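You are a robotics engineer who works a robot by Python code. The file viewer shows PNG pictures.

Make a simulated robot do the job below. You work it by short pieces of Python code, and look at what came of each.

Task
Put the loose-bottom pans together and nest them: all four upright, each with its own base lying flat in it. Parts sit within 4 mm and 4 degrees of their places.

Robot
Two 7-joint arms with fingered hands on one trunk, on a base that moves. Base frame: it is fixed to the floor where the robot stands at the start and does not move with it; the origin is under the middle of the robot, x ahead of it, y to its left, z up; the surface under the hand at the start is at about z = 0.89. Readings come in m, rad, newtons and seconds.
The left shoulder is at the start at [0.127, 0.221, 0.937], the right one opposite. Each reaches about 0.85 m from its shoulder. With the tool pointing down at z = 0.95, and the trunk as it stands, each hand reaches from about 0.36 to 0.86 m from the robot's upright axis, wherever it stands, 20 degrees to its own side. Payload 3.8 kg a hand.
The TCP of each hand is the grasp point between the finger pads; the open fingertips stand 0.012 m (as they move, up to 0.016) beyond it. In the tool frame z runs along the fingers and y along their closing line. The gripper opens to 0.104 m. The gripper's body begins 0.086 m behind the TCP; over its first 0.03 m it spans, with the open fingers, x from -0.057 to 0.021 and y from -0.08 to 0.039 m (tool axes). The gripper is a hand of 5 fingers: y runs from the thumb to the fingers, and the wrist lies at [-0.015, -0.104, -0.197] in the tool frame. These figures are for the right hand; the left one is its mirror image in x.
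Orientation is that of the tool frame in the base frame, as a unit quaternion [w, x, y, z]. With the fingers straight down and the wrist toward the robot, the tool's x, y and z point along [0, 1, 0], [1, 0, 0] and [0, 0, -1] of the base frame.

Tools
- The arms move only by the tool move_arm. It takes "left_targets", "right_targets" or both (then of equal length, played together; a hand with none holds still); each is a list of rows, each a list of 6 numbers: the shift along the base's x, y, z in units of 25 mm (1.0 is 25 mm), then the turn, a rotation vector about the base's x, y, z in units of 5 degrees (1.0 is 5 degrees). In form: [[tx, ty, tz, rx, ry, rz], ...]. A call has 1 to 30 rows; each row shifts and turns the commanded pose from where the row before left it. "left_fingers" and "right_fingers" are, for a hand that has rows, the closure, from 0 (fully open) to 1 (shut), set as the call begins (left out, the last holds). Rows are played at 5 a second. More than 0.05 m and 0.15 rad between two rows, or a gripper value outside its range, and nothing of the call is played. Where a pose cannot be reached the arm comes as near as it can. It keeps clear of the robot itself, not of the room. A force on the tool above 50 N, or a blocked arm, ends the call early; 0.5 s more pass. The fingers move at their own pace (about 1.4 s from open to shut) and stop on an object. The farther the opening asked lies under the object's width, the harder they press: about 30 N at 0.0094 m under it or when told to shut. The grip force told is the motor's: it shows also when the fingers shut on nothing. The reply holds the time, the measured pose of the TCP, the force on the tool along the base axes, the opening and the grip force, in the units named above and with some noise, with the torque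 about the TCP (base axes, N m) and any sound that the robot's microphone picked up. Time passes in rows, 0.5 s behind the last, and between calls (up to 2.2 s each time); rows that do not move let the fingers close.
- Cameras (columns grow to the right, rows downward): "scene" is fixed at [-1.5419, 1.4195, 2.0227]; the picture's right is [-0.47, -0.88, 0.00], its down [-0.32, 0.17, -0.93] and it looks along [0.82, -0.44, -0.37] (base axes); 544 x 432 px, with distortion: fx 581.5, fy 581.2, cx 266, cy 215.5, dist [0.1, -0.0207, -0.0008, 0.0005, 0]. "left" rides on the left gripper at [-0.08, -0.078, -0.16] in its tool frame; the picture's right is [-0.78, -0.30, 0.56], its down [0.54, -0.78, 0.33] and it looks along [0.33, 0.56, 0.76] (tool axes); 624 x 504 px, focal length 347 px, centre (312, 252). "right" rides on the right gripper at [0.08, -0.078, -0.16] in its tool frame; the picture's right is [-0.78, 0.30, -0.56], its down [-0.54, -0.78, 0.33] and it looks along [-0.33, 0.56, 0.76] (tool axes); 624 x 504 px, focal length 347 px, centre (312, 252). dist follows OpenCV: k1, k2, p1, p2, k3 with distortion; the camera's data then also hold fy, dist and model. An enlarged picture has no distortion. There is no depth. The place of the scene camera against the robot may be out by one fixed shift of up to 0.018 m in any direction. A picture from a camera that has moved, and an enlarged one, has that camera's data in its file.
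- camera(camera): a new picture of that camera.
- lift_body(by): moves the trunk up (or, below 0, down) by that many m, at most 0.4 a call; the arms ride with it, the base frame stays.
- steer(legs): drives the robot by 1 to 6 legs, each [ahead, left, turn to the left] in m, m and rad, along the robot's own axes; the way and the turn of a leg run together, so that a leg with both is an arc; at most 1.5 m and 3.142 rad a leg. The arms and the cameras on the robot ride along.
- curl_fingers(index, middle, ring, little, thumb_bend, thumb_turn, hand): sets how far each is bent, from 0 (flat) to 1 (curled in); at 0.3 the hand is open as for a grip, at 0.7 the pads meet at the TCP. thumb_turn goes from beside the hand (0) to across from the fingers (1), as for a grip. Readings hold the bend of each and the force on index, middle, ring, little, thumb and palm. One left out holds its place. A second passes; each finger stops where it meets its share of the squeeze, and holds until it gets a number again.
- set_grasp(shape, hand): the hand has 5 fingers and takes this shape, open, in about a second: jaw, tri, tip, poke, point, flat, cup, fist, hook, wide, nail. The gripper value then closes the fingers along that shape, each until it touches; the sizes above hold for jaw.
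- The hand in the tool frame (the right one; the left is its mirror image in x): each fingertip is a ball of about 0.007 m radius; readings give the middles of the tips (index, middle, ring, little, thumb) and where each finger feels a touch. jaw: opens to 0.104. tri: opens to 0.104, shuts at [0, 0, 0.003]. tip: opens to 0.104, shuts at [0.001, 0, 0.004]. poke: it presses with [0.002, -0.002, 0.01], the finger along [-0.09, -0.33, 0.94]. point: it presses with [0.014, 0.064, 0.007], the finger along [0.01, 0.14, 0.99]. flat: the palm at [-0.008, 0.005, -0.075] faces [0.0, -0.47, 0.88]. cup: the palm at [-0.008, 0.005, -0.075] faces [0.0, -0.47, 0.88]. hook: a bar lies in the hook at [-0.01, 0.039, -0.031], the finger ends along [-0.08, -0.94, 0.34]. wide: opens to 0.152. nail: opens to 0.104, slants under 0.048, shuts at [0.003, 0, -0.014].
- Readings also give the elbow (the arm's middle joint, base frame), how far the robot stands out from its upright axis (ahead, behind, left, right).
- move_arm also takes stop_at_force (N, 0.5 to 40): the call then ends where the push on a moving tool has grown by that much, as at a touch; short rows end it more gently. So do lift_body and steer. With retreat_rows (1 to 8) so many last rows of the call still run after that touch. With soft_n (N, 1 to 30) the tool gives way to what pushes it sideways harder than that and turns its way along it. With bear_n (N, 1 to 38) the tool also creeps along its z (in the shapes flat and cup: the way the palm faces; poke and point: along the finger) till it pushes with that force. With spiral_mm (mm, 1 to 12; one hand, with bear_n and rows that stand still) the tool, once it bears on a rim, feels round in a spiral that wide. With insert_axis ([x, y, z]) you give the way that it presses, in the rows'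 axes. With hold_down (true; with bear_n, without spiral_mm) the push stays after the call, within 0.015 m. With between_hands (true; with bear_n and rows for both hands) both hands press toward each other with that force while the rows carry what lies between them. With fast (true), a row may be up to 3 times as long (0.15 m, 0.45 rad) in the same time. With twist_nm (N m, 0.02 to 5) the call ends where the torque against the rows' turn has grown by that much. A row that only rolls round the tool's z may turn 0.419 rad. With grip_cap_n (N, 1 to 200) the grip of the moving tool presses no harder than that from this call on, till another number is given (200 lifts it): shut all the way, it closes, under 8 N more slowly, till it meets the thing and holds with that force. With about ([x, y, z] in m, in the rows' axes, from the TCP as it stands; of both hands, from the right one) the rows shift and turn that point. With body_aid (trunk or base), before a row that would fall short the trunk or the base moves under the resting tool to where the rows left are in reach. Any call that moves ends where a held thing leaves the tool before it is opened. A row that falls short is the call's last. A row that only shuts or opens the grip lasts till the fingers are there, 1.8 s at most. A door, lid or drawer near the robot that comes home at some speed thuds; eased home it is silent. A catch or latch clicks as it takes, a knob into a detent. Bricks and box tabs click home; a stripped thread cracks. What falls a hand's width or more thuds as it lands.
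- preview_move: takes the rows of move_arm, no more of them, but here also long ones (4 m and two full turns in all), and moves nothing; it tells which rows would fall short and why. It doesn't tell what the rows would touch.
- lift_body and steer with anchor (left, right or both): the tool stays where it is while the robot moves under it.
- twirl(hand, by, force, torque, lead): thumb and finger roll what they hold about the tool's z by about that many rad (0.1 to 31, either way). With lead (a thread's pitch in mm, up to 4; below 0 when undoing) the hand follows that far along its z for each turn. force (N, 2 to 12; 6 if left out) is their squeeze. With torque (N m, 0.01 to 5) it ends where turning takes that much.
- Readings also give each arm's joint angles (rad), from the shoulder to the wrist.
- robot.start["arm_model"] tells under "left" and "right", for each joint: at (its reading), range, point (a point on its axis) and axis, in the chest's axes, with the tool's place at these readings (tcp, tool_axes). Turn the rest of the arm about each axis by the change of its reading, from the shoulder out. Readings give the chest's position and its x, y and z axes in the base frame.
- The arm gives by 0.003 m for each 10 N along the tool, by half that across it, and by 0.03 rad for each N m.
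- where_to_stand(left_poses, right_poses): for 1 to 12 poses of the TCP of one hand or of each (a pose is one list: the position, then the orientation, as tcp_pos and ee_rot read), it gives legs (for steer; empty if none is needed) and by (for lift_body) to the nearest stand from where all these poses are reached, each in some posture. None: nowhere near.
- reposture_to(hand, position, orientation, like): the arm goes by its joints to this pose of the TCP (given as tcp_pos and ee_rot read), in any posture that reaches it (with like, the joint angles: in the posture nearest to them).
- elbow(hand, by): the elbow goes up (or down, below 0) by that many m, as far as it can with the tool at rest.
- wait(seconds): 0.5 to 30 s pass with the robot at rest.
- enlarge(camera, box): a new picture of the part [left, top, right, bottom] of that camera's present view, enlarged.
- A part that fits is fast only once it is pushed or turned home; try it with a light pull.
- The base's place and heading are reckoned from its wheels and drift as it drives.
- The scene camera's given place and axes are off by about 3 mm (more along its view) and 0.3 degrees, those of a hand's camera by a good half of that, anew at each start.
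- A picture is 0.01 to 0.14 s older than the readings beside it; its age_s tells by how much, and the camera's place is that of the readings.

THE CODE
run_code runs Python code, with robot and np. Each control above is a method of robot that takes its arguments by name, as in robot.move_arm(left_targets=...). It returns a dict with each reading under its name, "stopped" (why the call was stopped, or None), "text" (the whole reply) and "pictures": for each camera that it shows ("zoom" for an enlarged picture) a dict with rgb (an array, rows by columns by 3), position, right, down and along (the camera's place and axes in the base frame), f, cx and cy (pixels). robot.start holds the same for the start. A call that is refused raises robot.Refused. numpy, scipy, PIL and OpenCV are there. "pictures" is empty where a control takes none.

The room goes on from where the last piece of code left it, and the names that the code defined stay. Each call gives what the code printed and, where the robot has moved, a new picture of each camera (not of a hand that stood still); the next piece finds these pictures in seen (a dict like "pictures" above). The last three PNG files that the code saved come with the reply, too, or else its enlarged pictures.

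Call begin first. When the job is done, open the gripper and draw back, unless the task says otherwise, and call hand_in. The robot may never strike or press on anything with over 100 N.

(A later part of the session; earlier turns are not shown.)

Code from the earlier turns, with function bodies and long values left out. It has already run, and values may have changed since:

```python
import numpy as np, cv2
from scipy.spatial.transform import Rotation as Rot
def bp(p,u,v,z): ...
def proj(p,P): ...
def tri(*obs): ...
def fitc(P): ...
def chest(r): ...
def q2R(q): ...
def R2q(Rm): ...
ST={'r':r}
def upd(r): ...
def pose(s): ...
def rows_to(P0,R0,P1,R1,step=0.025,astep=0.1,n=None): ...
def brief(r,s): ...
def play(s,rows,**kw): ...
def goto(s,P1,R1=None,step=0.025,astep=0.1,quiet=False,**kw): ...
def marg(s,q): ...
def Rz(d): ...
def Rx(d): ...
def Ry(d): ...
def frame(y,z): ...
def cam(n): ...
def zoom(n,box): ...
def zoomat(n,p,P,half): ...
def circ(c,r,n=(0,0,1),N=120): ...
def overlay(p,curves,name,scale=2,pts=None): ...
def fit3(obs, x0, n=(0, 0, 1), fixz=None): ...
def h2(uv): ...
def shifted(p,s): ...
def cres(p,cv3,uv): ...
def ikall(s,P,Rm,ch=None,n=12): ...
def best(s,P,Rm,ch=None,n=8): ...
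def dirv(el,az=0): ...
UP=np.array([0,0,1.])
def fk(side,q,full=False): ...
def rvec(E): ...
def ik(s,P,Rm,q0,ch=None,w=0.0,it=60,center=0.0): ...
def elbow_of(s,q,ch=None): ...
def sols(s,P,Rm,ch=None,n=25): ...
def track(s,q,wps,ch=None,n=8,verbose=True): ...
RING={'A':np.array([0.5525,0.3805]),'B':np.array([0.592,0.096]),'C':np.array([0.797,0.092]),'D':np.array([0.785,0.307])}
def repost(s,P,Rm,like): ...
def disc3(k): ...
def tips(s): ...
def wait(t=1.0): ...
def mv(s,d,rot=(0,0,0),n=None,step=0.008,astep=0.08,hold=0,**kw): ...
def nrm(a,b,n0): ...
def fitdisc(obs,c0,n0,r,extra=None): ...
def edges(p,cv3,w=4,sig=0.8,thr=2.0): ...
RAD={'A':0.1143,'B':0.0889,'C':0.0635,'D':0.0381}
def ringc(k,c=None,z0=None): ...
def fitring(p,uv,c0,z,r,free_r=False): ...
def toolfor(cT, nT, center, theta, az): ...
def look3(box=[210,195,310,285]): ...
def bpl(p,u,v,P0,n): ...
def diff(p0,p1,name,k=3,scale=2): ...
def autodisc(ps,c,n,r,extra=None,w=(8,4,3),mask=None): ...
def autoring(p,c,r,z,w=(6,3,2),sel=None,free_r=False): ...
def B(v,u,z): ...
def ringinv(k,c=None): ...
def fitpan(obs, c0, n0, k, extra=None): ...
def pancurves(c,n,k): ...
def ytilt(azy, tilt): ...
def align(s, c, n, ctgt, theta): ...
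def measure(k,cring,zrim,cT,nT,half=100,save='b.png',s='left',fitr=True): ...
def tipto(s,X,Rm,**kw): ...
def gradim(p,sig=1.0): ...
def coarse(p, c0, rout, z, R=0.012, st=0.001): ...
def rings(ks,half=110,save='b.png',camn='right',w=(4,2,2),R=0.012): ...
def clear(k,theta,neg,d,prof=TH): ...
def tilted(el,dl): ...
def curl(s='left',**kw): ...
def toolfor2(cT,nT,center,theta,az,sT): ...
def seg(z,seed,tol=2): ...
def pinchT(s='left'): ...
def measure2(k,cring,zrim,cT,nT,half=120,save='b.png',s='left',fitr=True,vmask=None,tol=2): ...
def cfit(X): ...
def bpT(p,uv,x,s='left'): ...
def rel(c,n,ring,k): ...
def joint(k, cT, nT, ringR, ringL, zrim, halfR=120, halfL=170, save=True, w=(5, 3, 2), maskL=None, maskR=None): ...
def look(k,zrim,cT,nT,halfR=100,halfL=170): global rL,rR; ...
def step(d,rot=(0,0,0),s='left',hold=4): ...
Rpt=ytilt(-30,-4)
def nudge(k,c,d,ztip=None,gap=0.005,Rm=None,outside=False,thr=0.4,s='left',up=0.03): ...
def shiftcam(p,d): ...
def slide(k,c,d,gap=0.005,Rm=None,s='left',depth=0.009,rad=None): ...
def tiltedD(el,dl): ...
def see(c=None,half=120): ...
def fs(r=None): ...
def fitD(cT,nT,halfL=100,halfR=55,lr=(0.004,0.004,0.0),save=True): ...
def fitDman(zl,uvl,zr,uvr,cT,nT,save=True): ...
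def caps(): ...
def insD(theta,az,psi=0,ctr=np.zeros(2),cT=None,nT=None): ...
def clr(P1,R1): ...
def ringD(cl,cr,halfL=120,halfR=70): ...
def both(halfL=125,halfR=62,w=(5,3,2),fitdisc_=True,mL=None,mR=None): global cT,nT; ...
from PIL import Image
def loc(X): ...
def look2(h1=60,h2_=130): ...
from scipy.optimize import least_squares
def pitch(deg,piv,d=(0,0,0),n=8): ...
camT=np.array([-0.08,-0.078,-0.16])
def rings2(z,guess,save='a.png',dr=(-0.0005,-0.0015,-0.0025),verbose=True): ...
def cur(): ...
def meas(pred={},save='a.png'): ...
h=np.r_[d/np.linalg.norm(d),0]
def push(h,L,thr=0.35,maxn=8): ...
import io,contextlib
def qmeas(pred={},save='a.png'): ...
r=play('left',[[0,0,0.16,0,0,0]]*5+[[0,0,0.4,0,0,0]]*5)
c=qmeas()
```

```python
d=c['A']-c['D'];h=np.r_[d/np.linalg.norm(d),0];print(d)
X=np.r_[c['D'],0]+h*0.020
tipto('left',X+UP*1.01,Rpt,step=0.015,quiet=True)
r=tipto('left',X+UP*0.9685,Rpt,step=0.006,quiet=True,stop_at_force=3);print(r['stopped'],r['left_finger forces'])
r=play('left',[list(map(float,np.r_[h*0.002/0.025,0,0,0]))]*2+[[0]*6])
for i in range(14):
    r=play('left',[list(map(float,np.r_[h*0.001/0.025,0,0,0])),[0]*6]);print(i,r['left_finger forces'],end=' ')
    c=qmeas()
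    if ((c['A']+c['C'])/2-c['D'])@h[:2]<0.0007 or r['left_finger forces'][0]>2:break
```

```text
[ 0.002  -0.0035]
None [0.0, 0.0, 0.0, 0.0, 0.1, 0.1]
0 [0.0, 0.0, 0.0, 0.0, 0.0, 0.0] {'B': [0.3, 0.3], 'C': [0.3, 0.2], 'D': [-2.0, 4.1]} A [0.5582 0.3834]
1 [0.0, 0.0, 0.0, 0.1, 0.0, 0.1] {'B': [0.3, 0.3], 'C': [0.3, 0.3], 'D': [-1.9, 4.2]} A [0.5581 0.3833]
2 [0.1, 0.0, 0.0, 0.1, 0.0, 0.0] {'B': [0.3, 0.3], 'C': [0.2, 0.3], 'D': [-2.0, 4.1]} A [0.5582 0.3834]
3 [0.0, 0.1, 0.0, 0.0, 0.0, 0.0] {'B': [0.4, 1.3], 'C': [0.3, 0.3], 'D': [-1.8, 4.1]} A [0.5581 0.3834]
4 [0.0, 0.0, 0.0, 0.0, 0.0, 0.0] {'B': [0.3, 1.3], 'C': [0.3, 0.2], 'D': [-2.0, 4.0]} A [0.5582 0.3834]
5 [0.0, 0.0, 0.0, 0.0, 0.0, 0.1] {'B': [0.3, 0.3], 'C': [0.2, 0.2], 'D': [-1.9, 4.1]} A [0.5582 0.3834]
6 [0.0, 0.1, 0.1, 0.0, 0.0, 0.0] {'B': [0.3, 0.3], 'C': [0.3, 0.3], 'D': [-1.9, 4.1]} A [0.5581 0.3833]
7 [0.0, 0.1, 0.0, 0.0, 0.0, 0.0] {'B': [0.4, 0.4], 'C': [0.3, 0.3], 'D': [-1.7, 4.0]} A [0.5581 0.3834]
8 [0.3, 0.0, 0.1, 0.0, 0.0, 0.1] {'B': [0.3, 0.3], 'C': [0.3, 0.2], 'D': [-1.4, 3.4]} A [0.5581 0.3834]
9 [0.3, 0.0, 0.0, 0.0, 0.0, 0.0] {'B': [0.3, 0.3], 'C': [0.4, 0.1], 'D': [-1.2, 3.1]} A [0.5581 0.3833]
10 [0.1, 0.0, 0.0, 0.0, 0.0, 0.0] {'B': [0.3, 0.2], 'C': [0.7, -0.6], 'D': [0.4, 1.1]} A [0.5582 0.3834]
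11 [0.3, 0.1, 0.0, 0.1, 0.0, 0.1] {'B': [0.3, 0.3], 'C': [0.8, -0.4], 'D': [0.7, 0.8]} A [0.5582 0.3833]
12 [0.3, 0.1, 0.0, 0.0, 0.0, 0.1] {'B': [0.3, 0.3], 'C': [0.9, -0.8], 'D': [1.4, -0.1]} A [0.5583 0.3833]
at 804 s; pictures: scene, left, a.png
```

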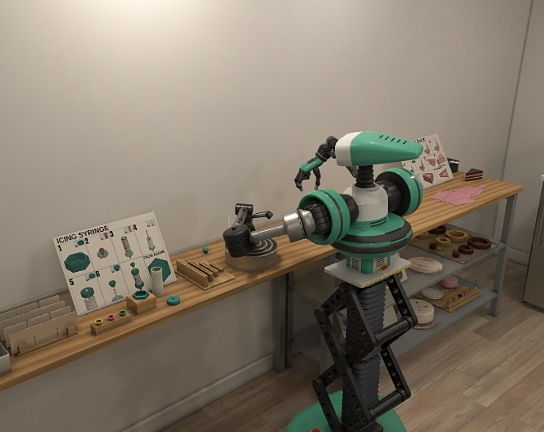

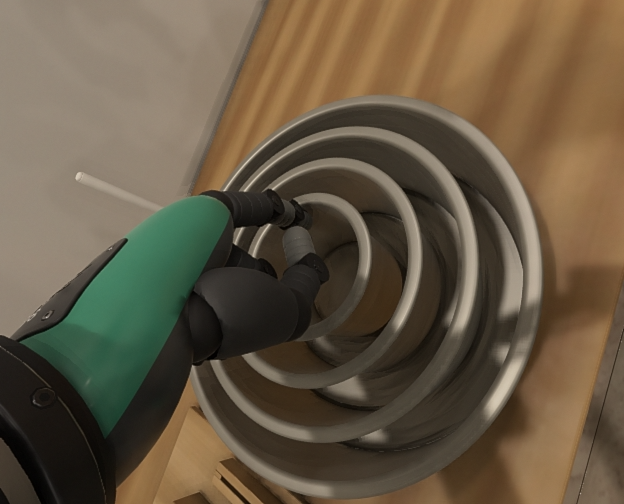

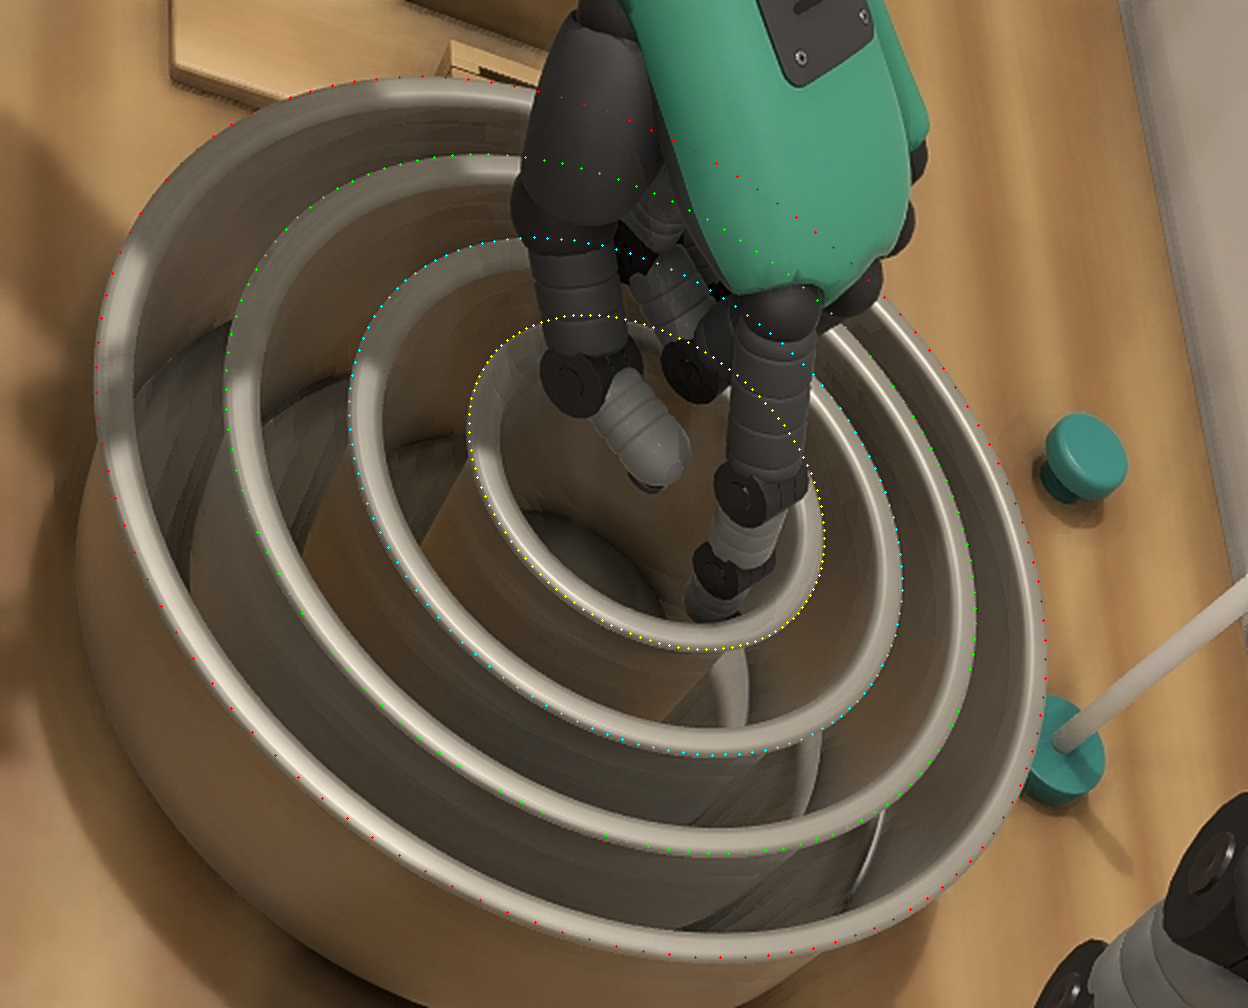

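```python
r=play('left',[list(map(float,np.r_[-h*0.002/0.025,0,0,0]))]*4+[[0,0,0.3,0,0,0]]*5+[[0,0,0.8,0,0,0]]*4);print(r['left_finger forces'])
c=qmeas(save=None)
Rov2=Rot.from_rotvec(np.radians((0,20,0))).as_matrix()@Rpt
Pov2=np.r_[c['A'],1.33]-Rov2@camT
track('left',np.array(ST['r']['left_joint angles']),[(Pov2,Rov2)])
goto('left',Pov2,Rov2)
pl=cam('left');print(pl['position'])
z=zoomat('left',pl,np.r_[c['A'],0.96],160);oL=rings2(z,c)
z2=zoomat('left',pl,np.r_[c['A'],0.93],100);Image.fromarray(z2['rgb']).resize((1248,1008),Image.LANCZOS).save('b.png')
```

```text
[0.1, 0.0, 0.0, 0.1, 0.0, 0.0]
{'B': [0.4, 0.2], 'C': [1.0, -0.7], 'D': [1.3, -0.8]} A [0.5581 0.3835]
    [ 1.61  0.48 -1.27  0.97  1.62 -1.59 -0.18] marg 0.41 err 0.0 jump 0.15 elb [0.2809 0.5313 1.281 ]
left t 808.2 pos [0.5939, 0.4206, 1.141] q [-0.114, 0.851, 0.484, -0.169] F [-0.2, -0.1, -0.7] T [0.0, 0.05, -0.04] w 0.0 gf 0.1 ff [0.0, 0.1, 0.1, 0.0, 0.0, 0.0] J [1.545, 0.459, -1.141, 0.956, 1.524, -1.639, -0.194] stopped None
   >> ["left joints allow a turn about the tool's z of: [0.524, -1.92]"]
   err mm [ 0.4048  1.1251 -0.4805] deg [-0.409   0.0126 -0.3027]
[0.5594 0.3862 1.3304]
A [0.5579 0.3802] r-RAD 6.4 res 0.13 91 off mm [0. 0.]
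B [0.5579 0.3802] r-RAD 7.1 res 0.13 104 off mm [0.1 0. ]
C [0.5581 0.3793] r-RAD 7.2 res 0.13 114 off mm [ 0.3 -0.9]
D [0.5578 0.3791] r-RAD 6.7 res 0.15 108 off mm [-0.1 -1.1]
at 808 s; pictures: scene, left, a.png, b.png
```

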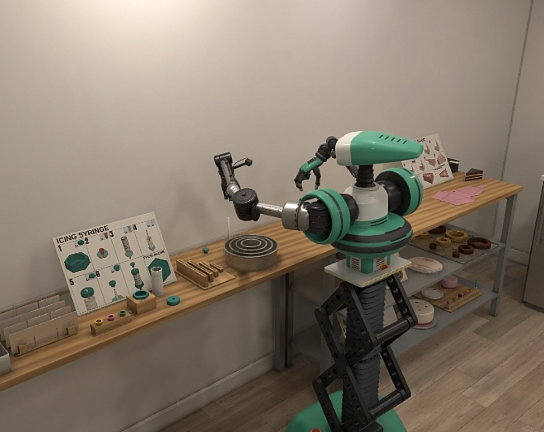

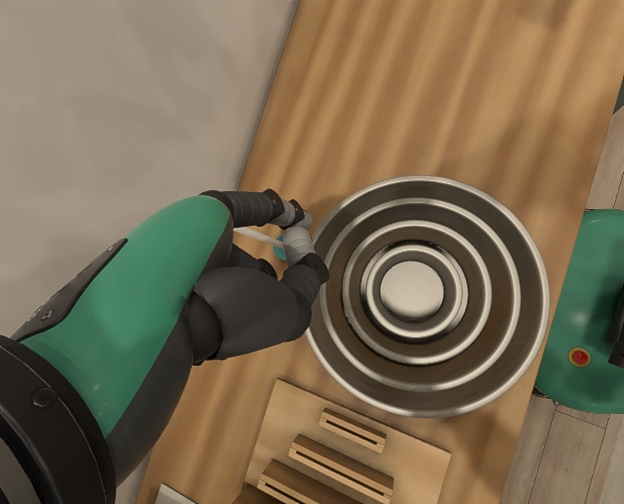

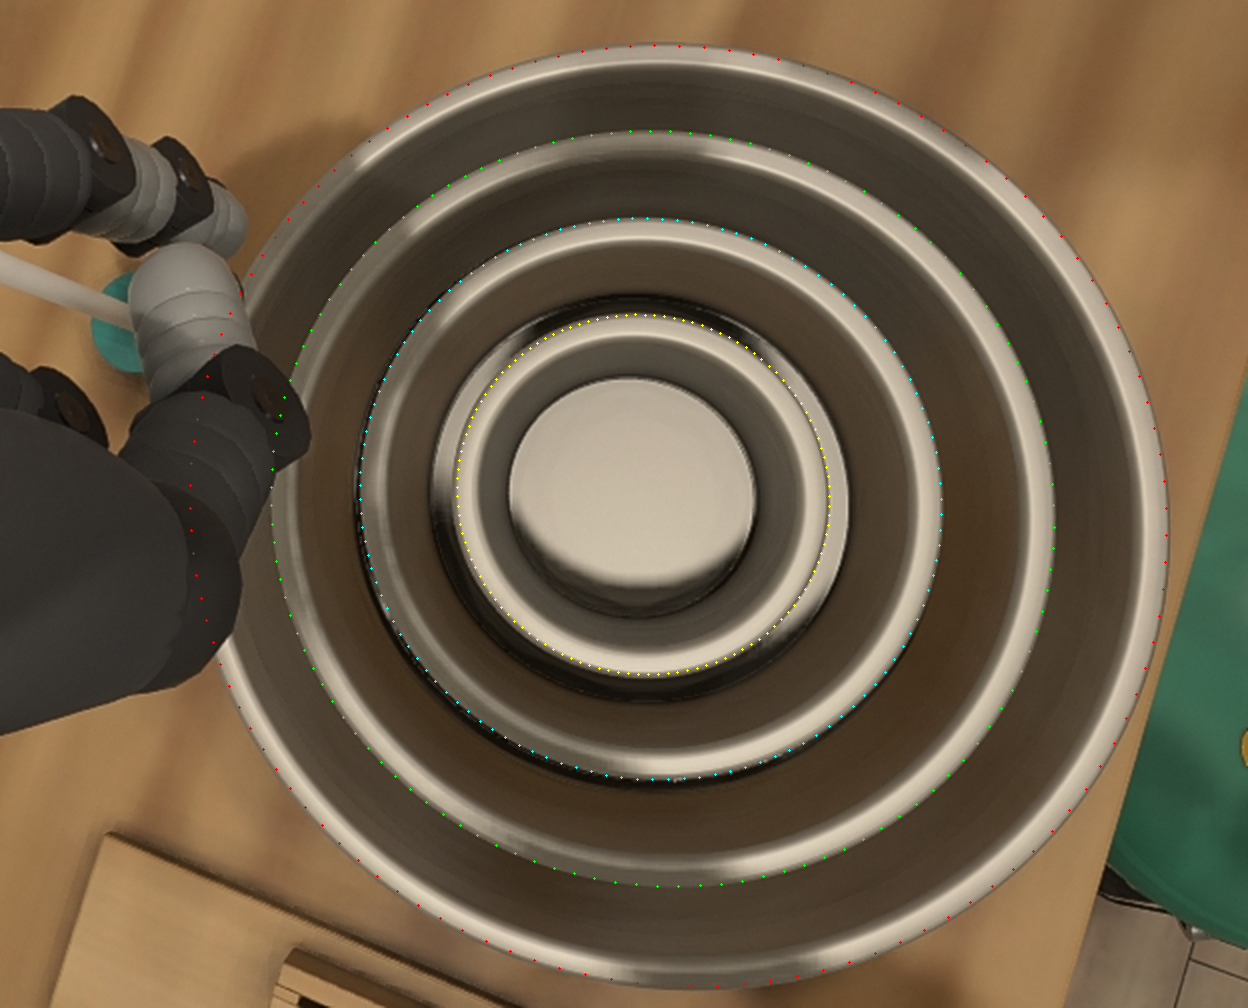

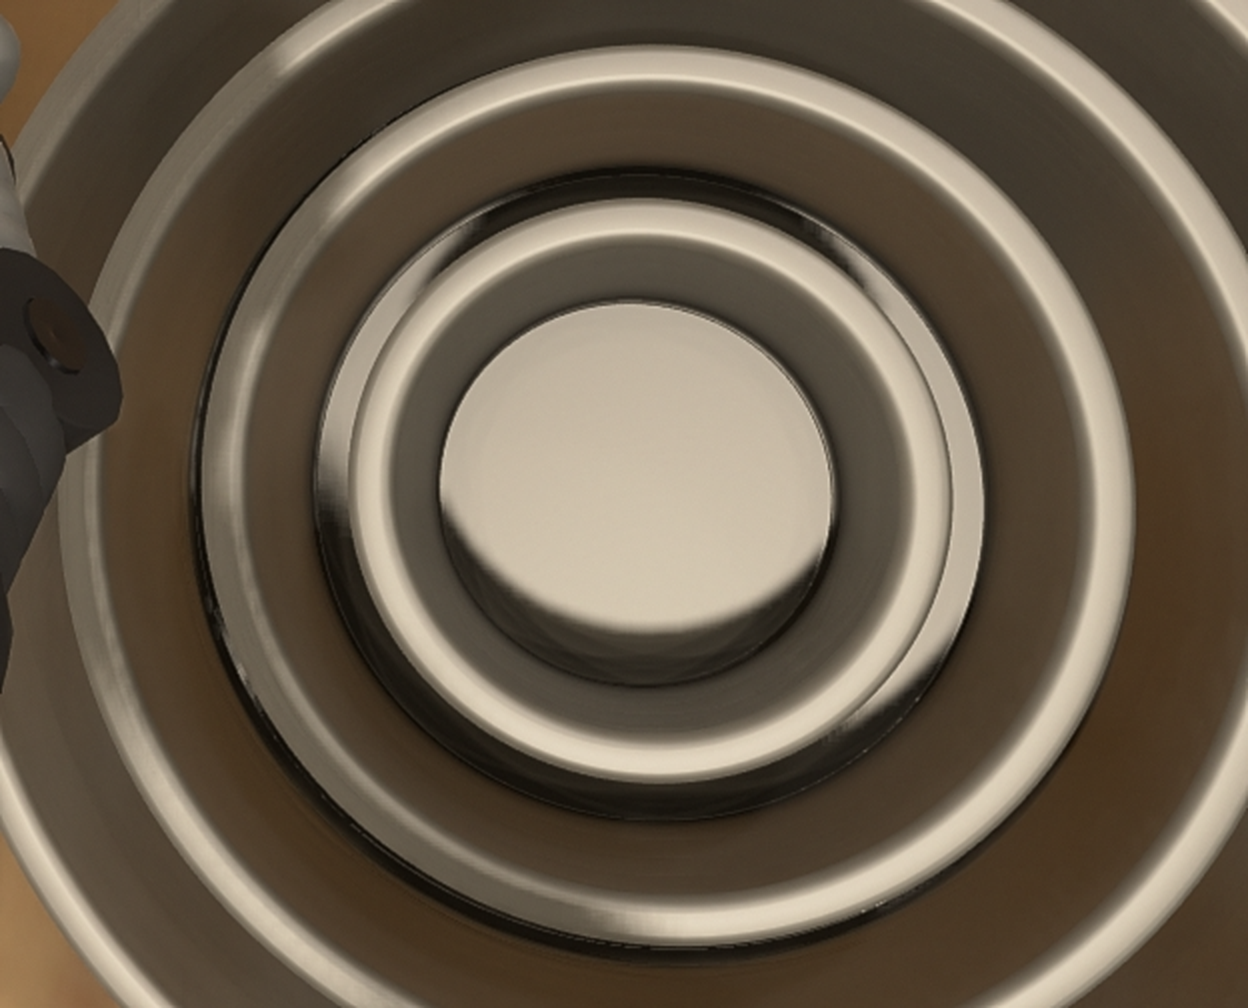

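```python
zo=z;OL=oL
pr=cam('right');zr=zoomat('right',pr,np.r_[RING['A'],0.96],110)
sh0=np.r_[OL['A']-RING['A'],0]
for k in 'ABCD':
    zz=0.9635+0.004*'ABCD'.index(k)
    ul=np.array(edges(zo,circ(np.r_[OL[k],zz],RAD[k]+0.0068,UP,120),2));ur=np.array(edges(zr,circ(np.r_[RING[k],zz],RAD[k]+0.008,UP,120),2))
    def f(x):
        nn=nrm(x[3],x[4],UP)
        return np.array(cres(zo,circ(x[:3],x[5],nn,540),ul)+cres(zr,circ(x[:3]-np.r_[x[6:8],0],x[5],nn,540),ur))
    o=least_squares(f,np.r_[OL[k],zz,0,0,RAD[k]+0.0075,sh0[:2]],x_scale=[.01]*3+[.1]*2+[.01]*3,loss='cauchy',f_scale=0.4,max_nfev=25)
    nn=nrm(o.x[3],o.x[4],UP);print(k,o.x[:3],'tilt deg',np.degrees(np.arccos(abs(nn[2]))).round(1),'r',round(o.x[5]-RAD[k],4),'res',np.median(np.abs(o.fun)).round(2))
zr2=zoomat('right',pr,np.r_[RING['D'],0.95],52)
overlay(zr2,[circ(np.r_[RING['D'],0.9045],0.0362),circ(np.r_[RING['D'],0.9755],0.0461)],'a.png')
# second slanted view, left camera from the robot's side
R3=Rot.from_rotvec(np.radians((0,8,0))).as_matrix()@Rpt
P3=np.r_[OL['A']+[-0.09,0.08],1.27]-R3@camT
track('left',np.array(ST['r']['left_joint angles']),[(P3,R3)]);goto('left',P3,R3)
pl=cam('left');z3=zoomat('left',pl,np.r_[OL['A'],0.96],150);o3=rings2(z3,OL,save=None)
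z4=zoomat('left',pl,np.r_[OL['A'],0.94],70)
overlay(z4,[circ(np.r_[o3['D'],0.9045],0.0355),circ(np.r_[o3['D'],0.9755],0.045)],'b.png')
```

```text
A [0.5573 0.378  0.8359] tilt deg 0.2 r 0.0484 res 0.17
B [0.5576 0.3786 0.8688] tilt deg 0.2 r 0.0332 res 0.14
C [0.5579 0.3774 0.8737] tilt deg 0.3 r 0.0265 res 0.13
D [0.557  0.3752 0.7899] tilt deg 0.8 r 0.0303 res 0.21
    [ 1.41  0.94 -1.21  1.48  1.6  -1.33 -0.21] marg 0.41 err 0.0 jump 0.09 elb [0.1829 0.6224 1.2471]
left t 809.8 pos [0.542, 0.4958, 1.0935] q [-0.068, 0.861, 0.497, -0.078] F [0.3, -0.3, 0.0] T [0.04, -0.02, -0.02] w 0.0 gf 0.0 ff [0.0, 0.1, 0.0, 0.0, 0.0, 0.1] J [1.337, 0.909, -1.091, 1.471, 1.534, -1.389, -0.199] stopped None
   >> ["left joints allow a turn about the tool's z of: [1.222, -2.793]"]
   err mm [ 0.3491 -0.3531  0.5449] deg [0.2977 0.1977 0.1039]
A [0.5592 0.3801] r-RAD 6.5 res 0.12 57 off mm [0. 0.]
B [0.5585 0.3798] r-RAD 7.0 res 0.11 116 off mm [-0.7 -0.3]
C [0.5592 0.3782] r-RAD 6.6 res 0.13 111 off mm [-0.1 -1.9]
D [0.5593 0.3789] r-RAD 6.7 res 0.12 117 off mm [ 0.  -1.2]
at 810 s; pictures: scene, left, a.png, b.png
```

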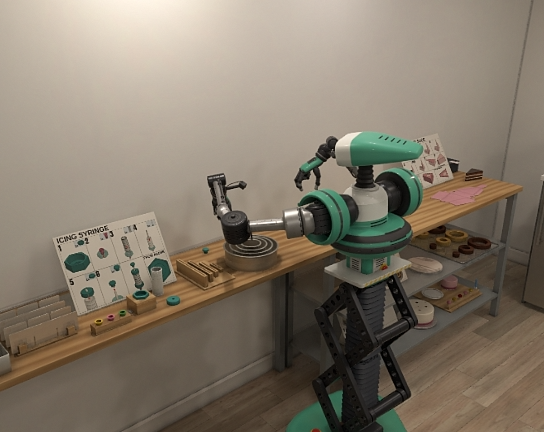

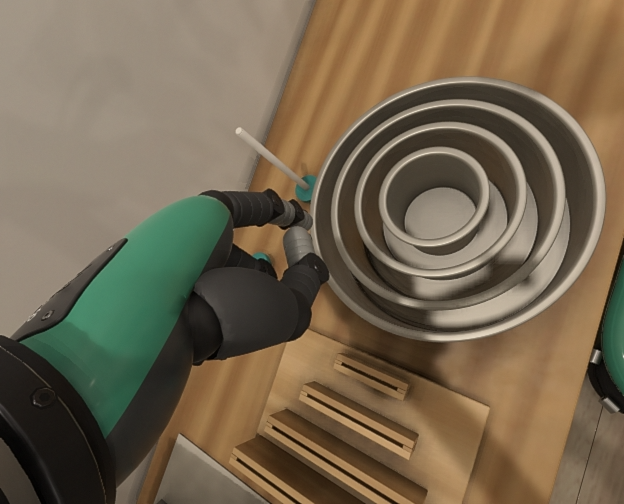

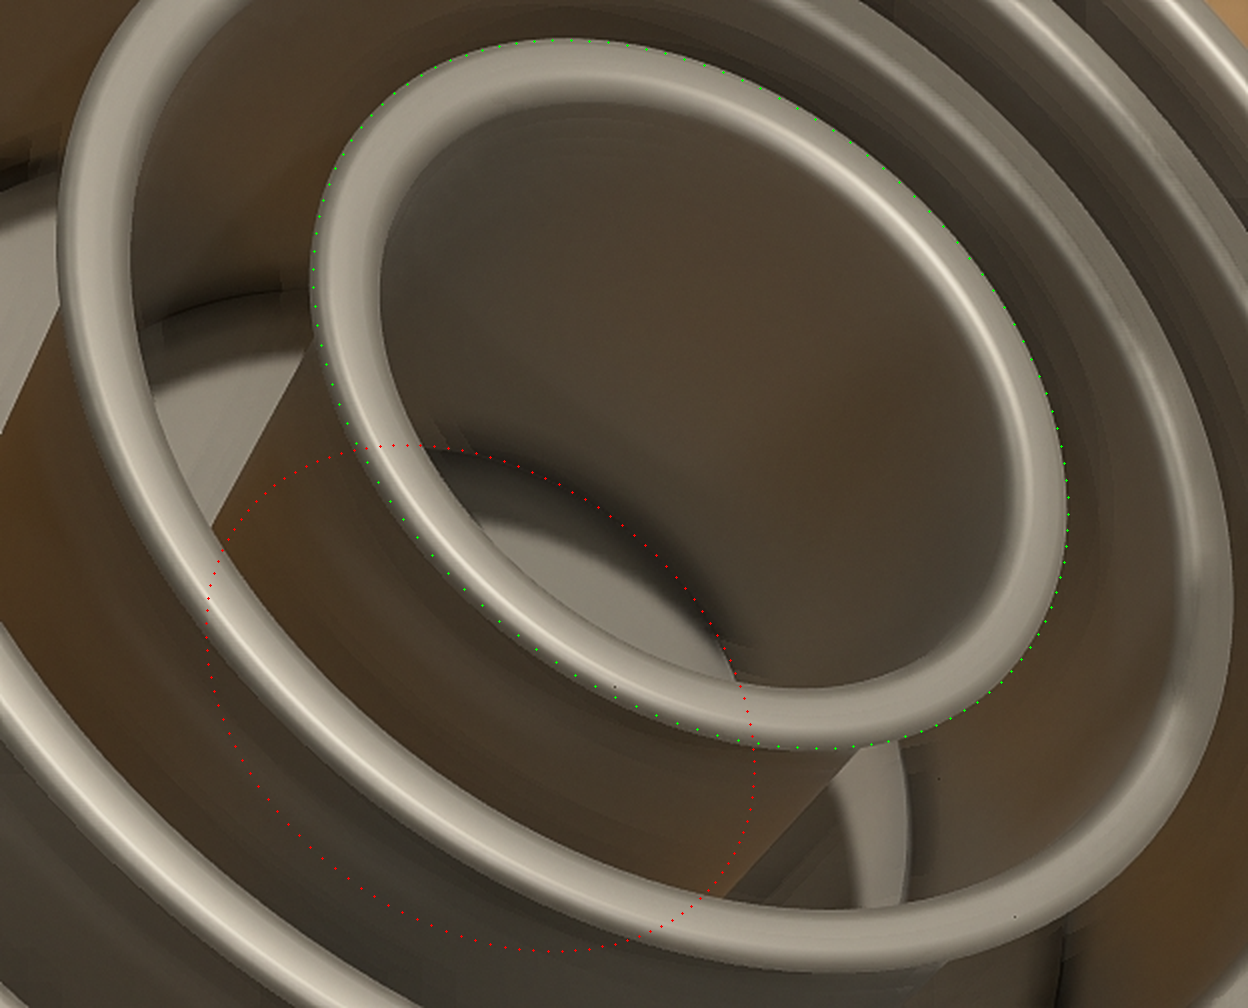

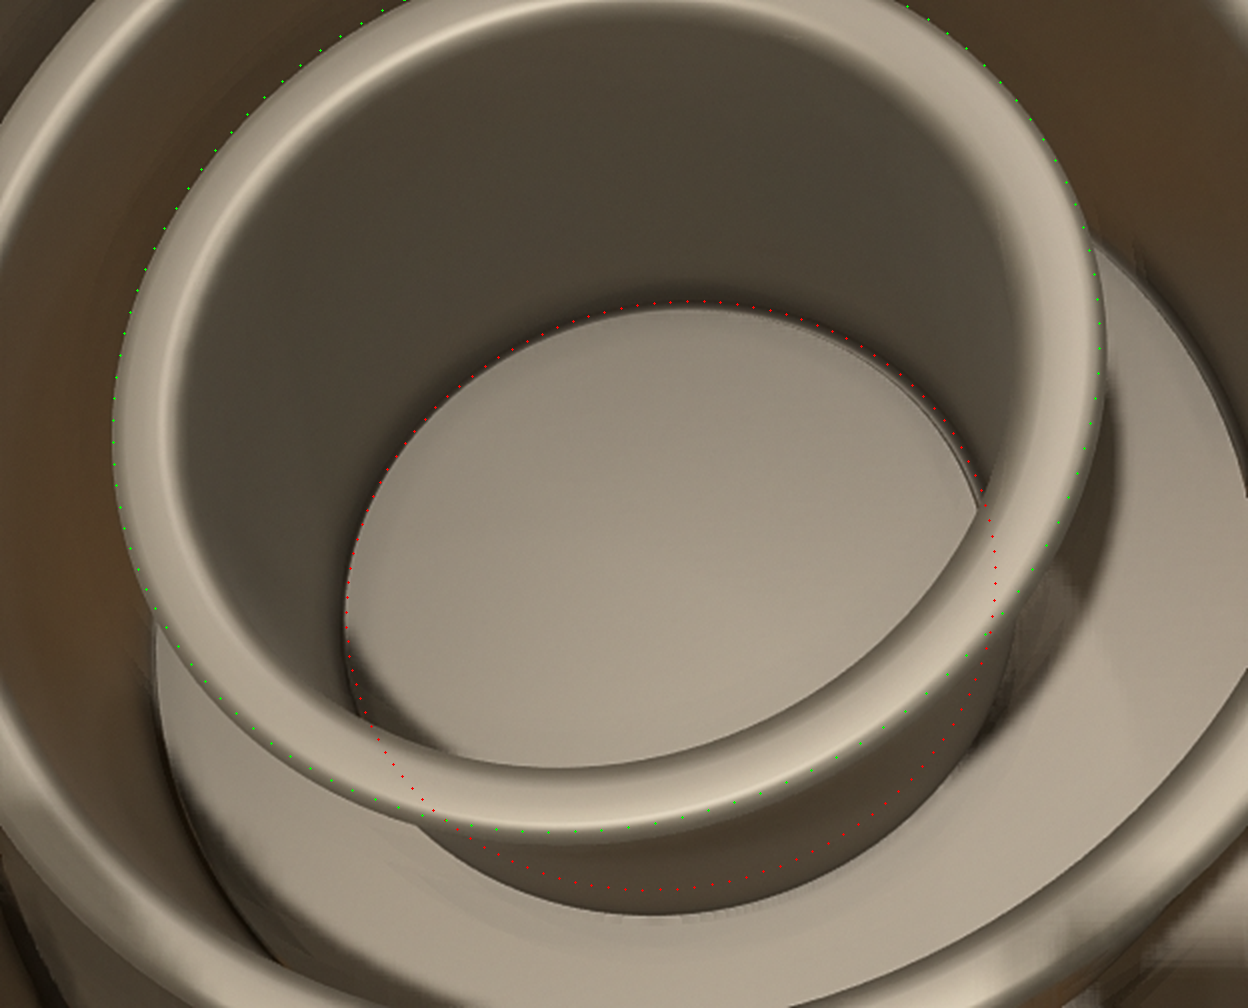

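```python
P,Rm=pose('left');P4=np.array([0.43,0.55,1.17])
track('left',np.array(ST['r']['left_joint angles']),[(P+[0,0,0.06],Rm),(P4,Rm)])
mv('left',[0,0,0.06],step=0.02);goto('left',P4,Rm)
r=upd(robot.set_grasp(shape='jaw',hand='left'));r=upd(robot.set_grasp(shape='jaw',hand='right'))
r=upd(robot.move_arm(left_targets=[[0]*6]*3,right_targets=[[0]*6]*3,left_fingers=0.0,right_fingers=0.0))
brief(r,'left');brief(r,'right')
r=upd(robot.wait(seconds=3))
c=qmeas()
p=cam('scene');z=zoomat('scene',p,np.array([0.58,0.5,0.98]),110);Image.fromarray(z['rgb']).resize((1088,864),Image.LANCZOS).save('sc.png')
p0=robot.start['pictures']['scene'];u,v=proj(p,np.array([0.58,0.5,0.98]))[0]
Image.fromarray(p0['rgb']).crop((int(u-110),int(v-87),int(u+110),int(v+87))).resize((1088,864),Image.LANCZOS).save('sc0.png')
```

```text
[ 1.52  0.9  -1.17  1.43  1.62 -1.46 -0.19] marg 0.55 err 0.0 jump 0.02 elb [0.1937 0.6171 1.2662]
    [ 1.53  1.31 -1.18  1.77  1.79 -1.47 -0.22] marg 0.54 err 0.0 jump 0.05 elb [0.0813 0.6591 1.2769]
left t 810.7 pos [0.5418, 0.4954, 1.1525] q [-0.068, 0.861, 0.498, -0.079] F [-0.4, 0.2, -0.3] T [0.0, -0.02, 0.01] w 0.0 gf 0.1 ff [0.0, 0.0, 0.0, 0.1, 0.0, 0.1] J [1.436, 0.874, -1.047, 1.431, 1.555, -1.515, -0.18] stopped None
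   >> ["left joints allow a turn about the tool's z of: [1.047, -2.618]"]
left t 812.4 pos [0.4302, 0.55, 1.1695] q [-0.068, 0.861, 0.498, -0.077] F [-0.6, -0.4, -0.3] T [0.0, -0.01, 0.02] w 0.0 gf 0.0 ff [0.0, 0.1, 0.0, 0.0, 0.0, 0.1] J [1.34, 1.286, -0.953, 1.777, 1.737, -1.515, -0.209] stopped None
   >> ["left joints allow a turn about the tool's z of: [1.396, -2.967]"]
   err mm [ 0.2  0.  -0.5] deg [ 0.0659 -0.1065  0.0909]
left t 815.7 pos [0.4304, 0.5504, 1.1699] q [-0.067, 0.861, 0.498, -0.078] F [0.6, 0.2, 0.2] T [-0.04, 0.03, 0.0] w 0.0979 gf 0.0 ff [0.0, 0.1, 0.0, 0.0, 0.0, 0.0] J [1.342, 1.285, -0.953, 1.775, 1.738, -1.518, -0.209] stopped None
   >> ["left joints allow a turn about the tool's z of: [1.396, -2.967]", "right joints allow a turn about the tool's z of: [0.175, -5.934]"]
right t 815.7 pos [0.5381, 0.0981, 1.1904] q [0.002, 0.158, 0.987, -0.002] F [-0.7, 0.4, -0.2] T [-0.02, 0.01, 0.0] w 0.1009 gf 0.1 ff [0.0, 0.0, 0.1, 0.0, 0.0, 0.1] J [0.972, 0.606, -0.37, 1.88, -1.817, 1.791, 2.943] stopped None
   >> ["left joints allow a turn about the tool's z of: [1.396, -2.967]", "right joints allow a turn about the tool's z of: [0.175, -5.934]"]
{'B': [0.2, 0.2], 'C': [0.8, -0.7], 'D': [1.1, -0.7]} A [0.5584 0.3834]
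at 823 s; pictures: scene, right, left, a.png, sc.png, sc0.png
```

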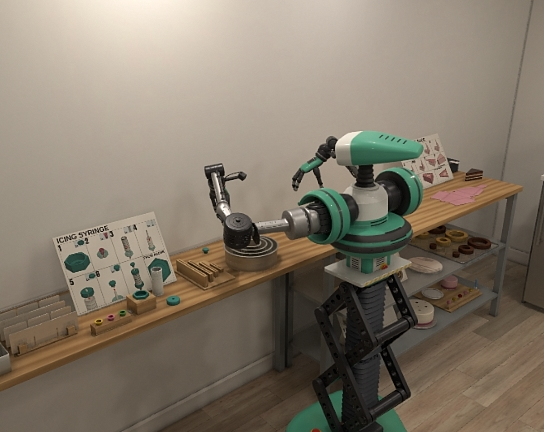

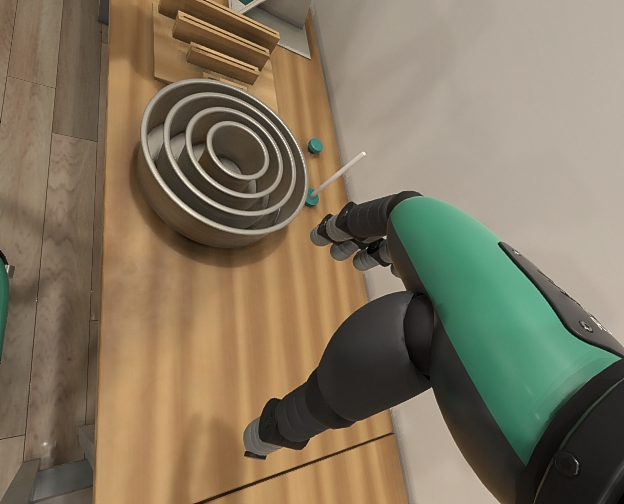

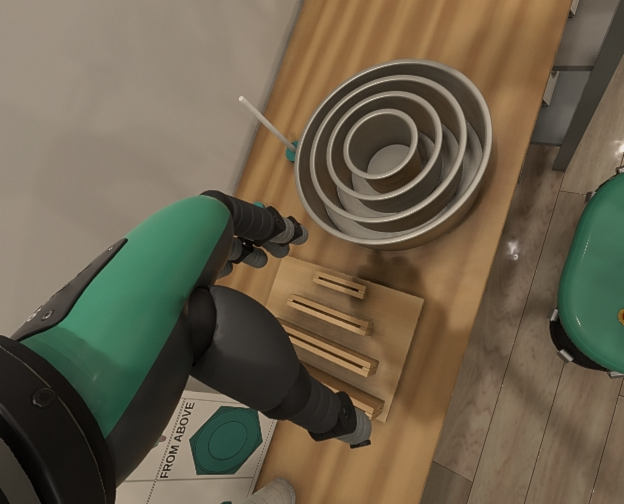

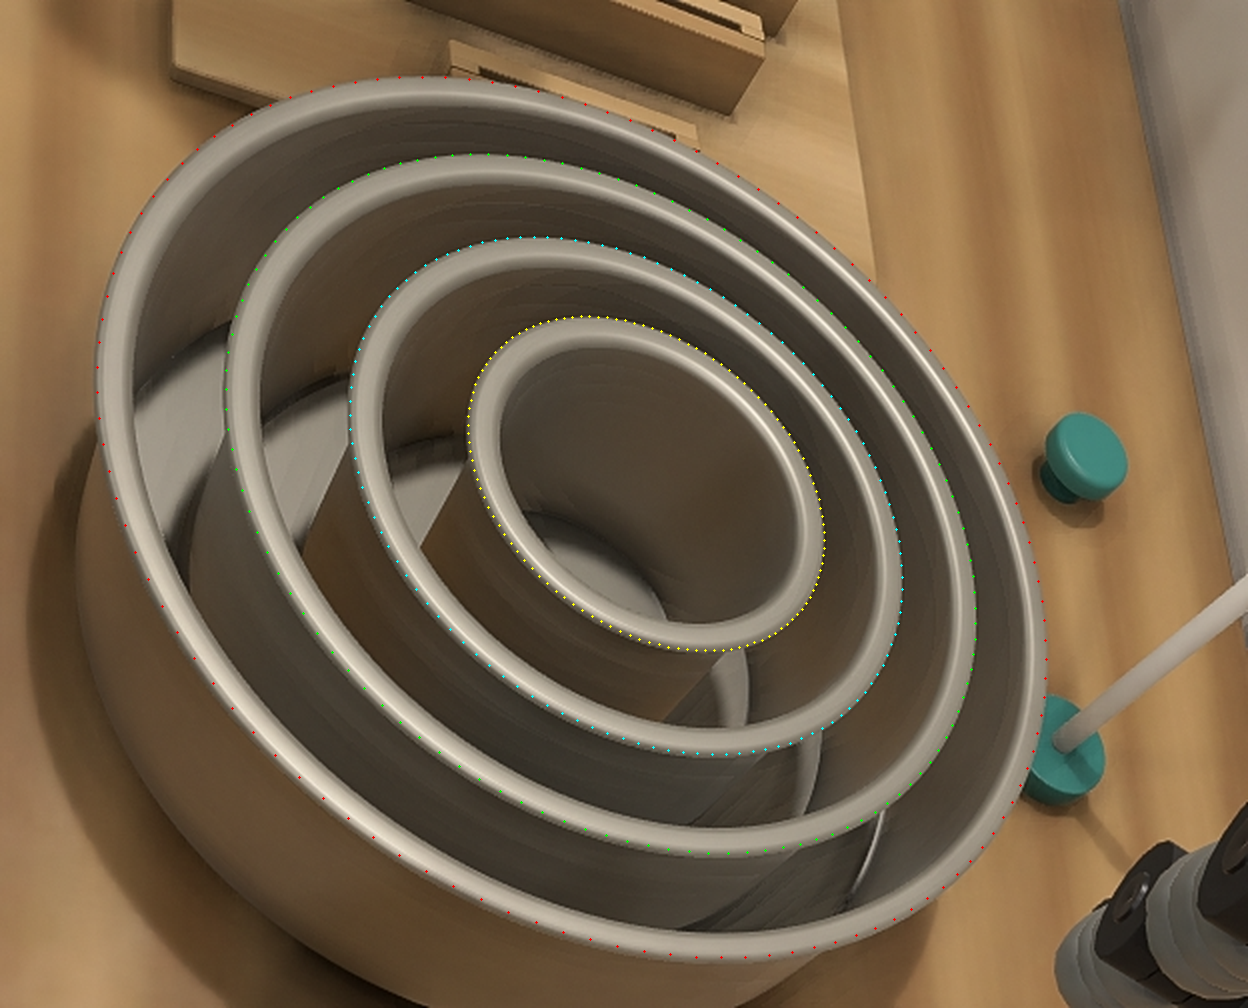

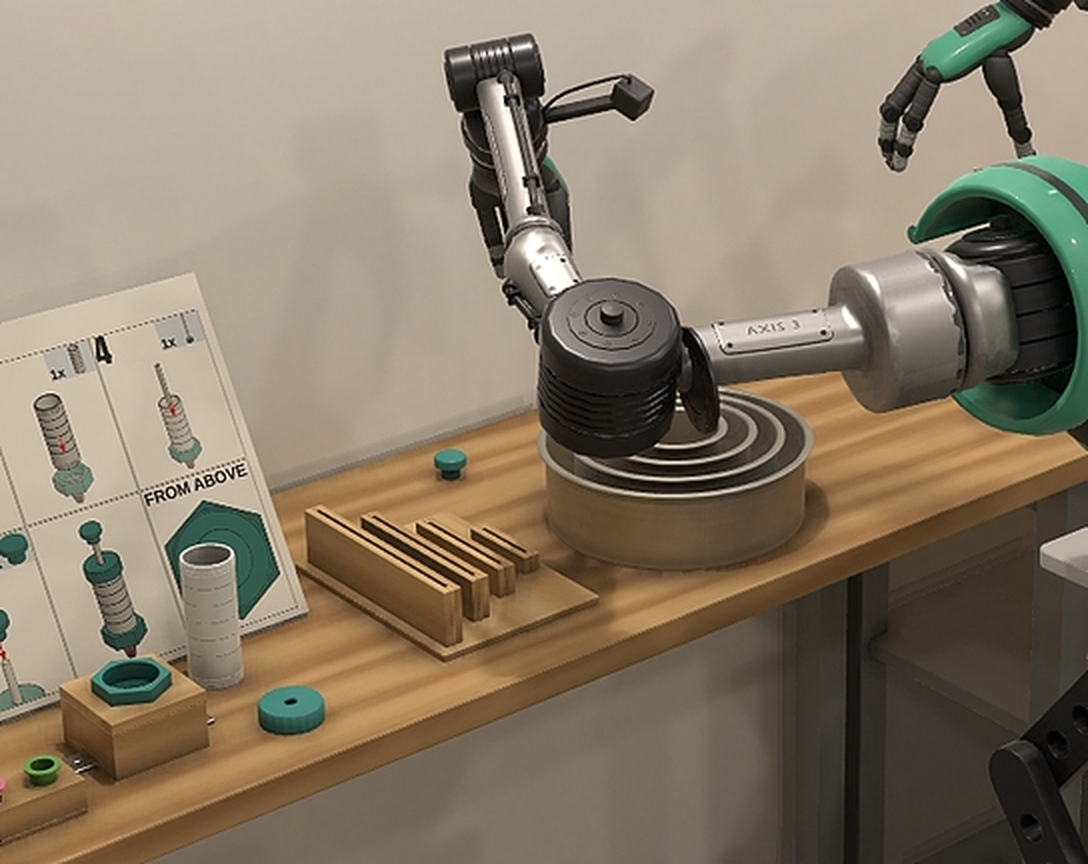

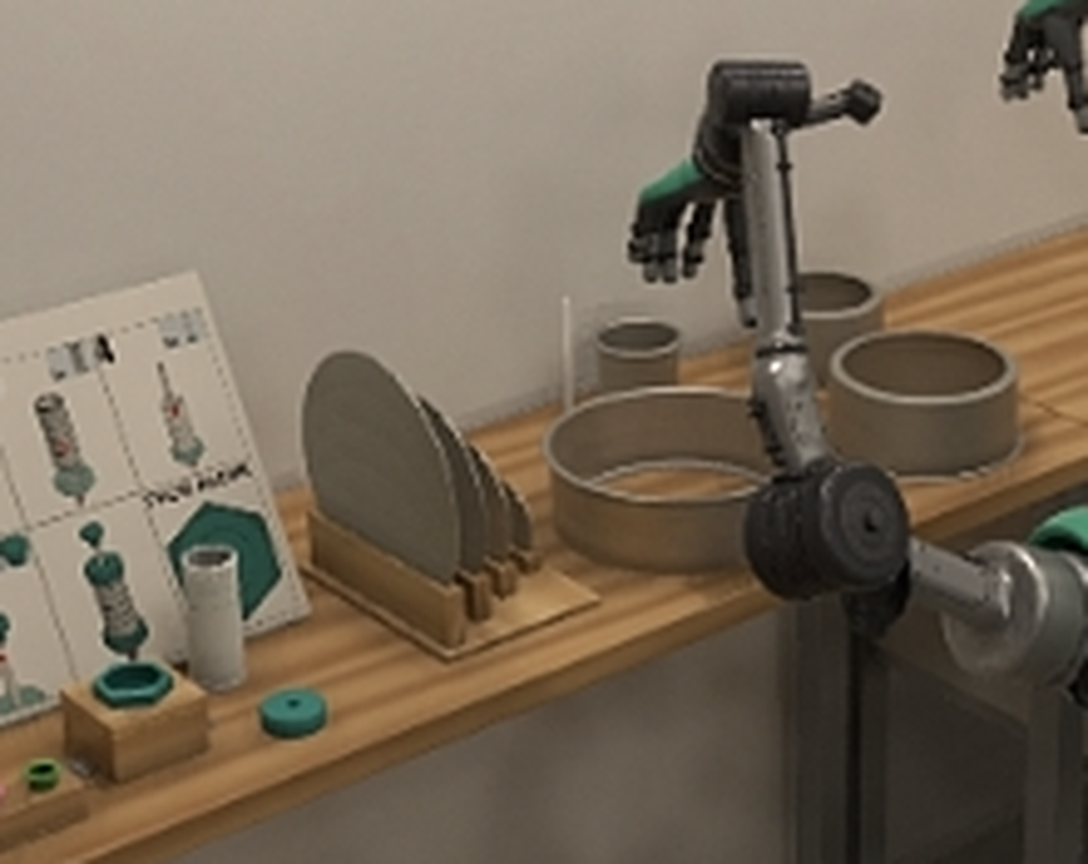

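Request:
hand_in()

```text
Handed in.
```

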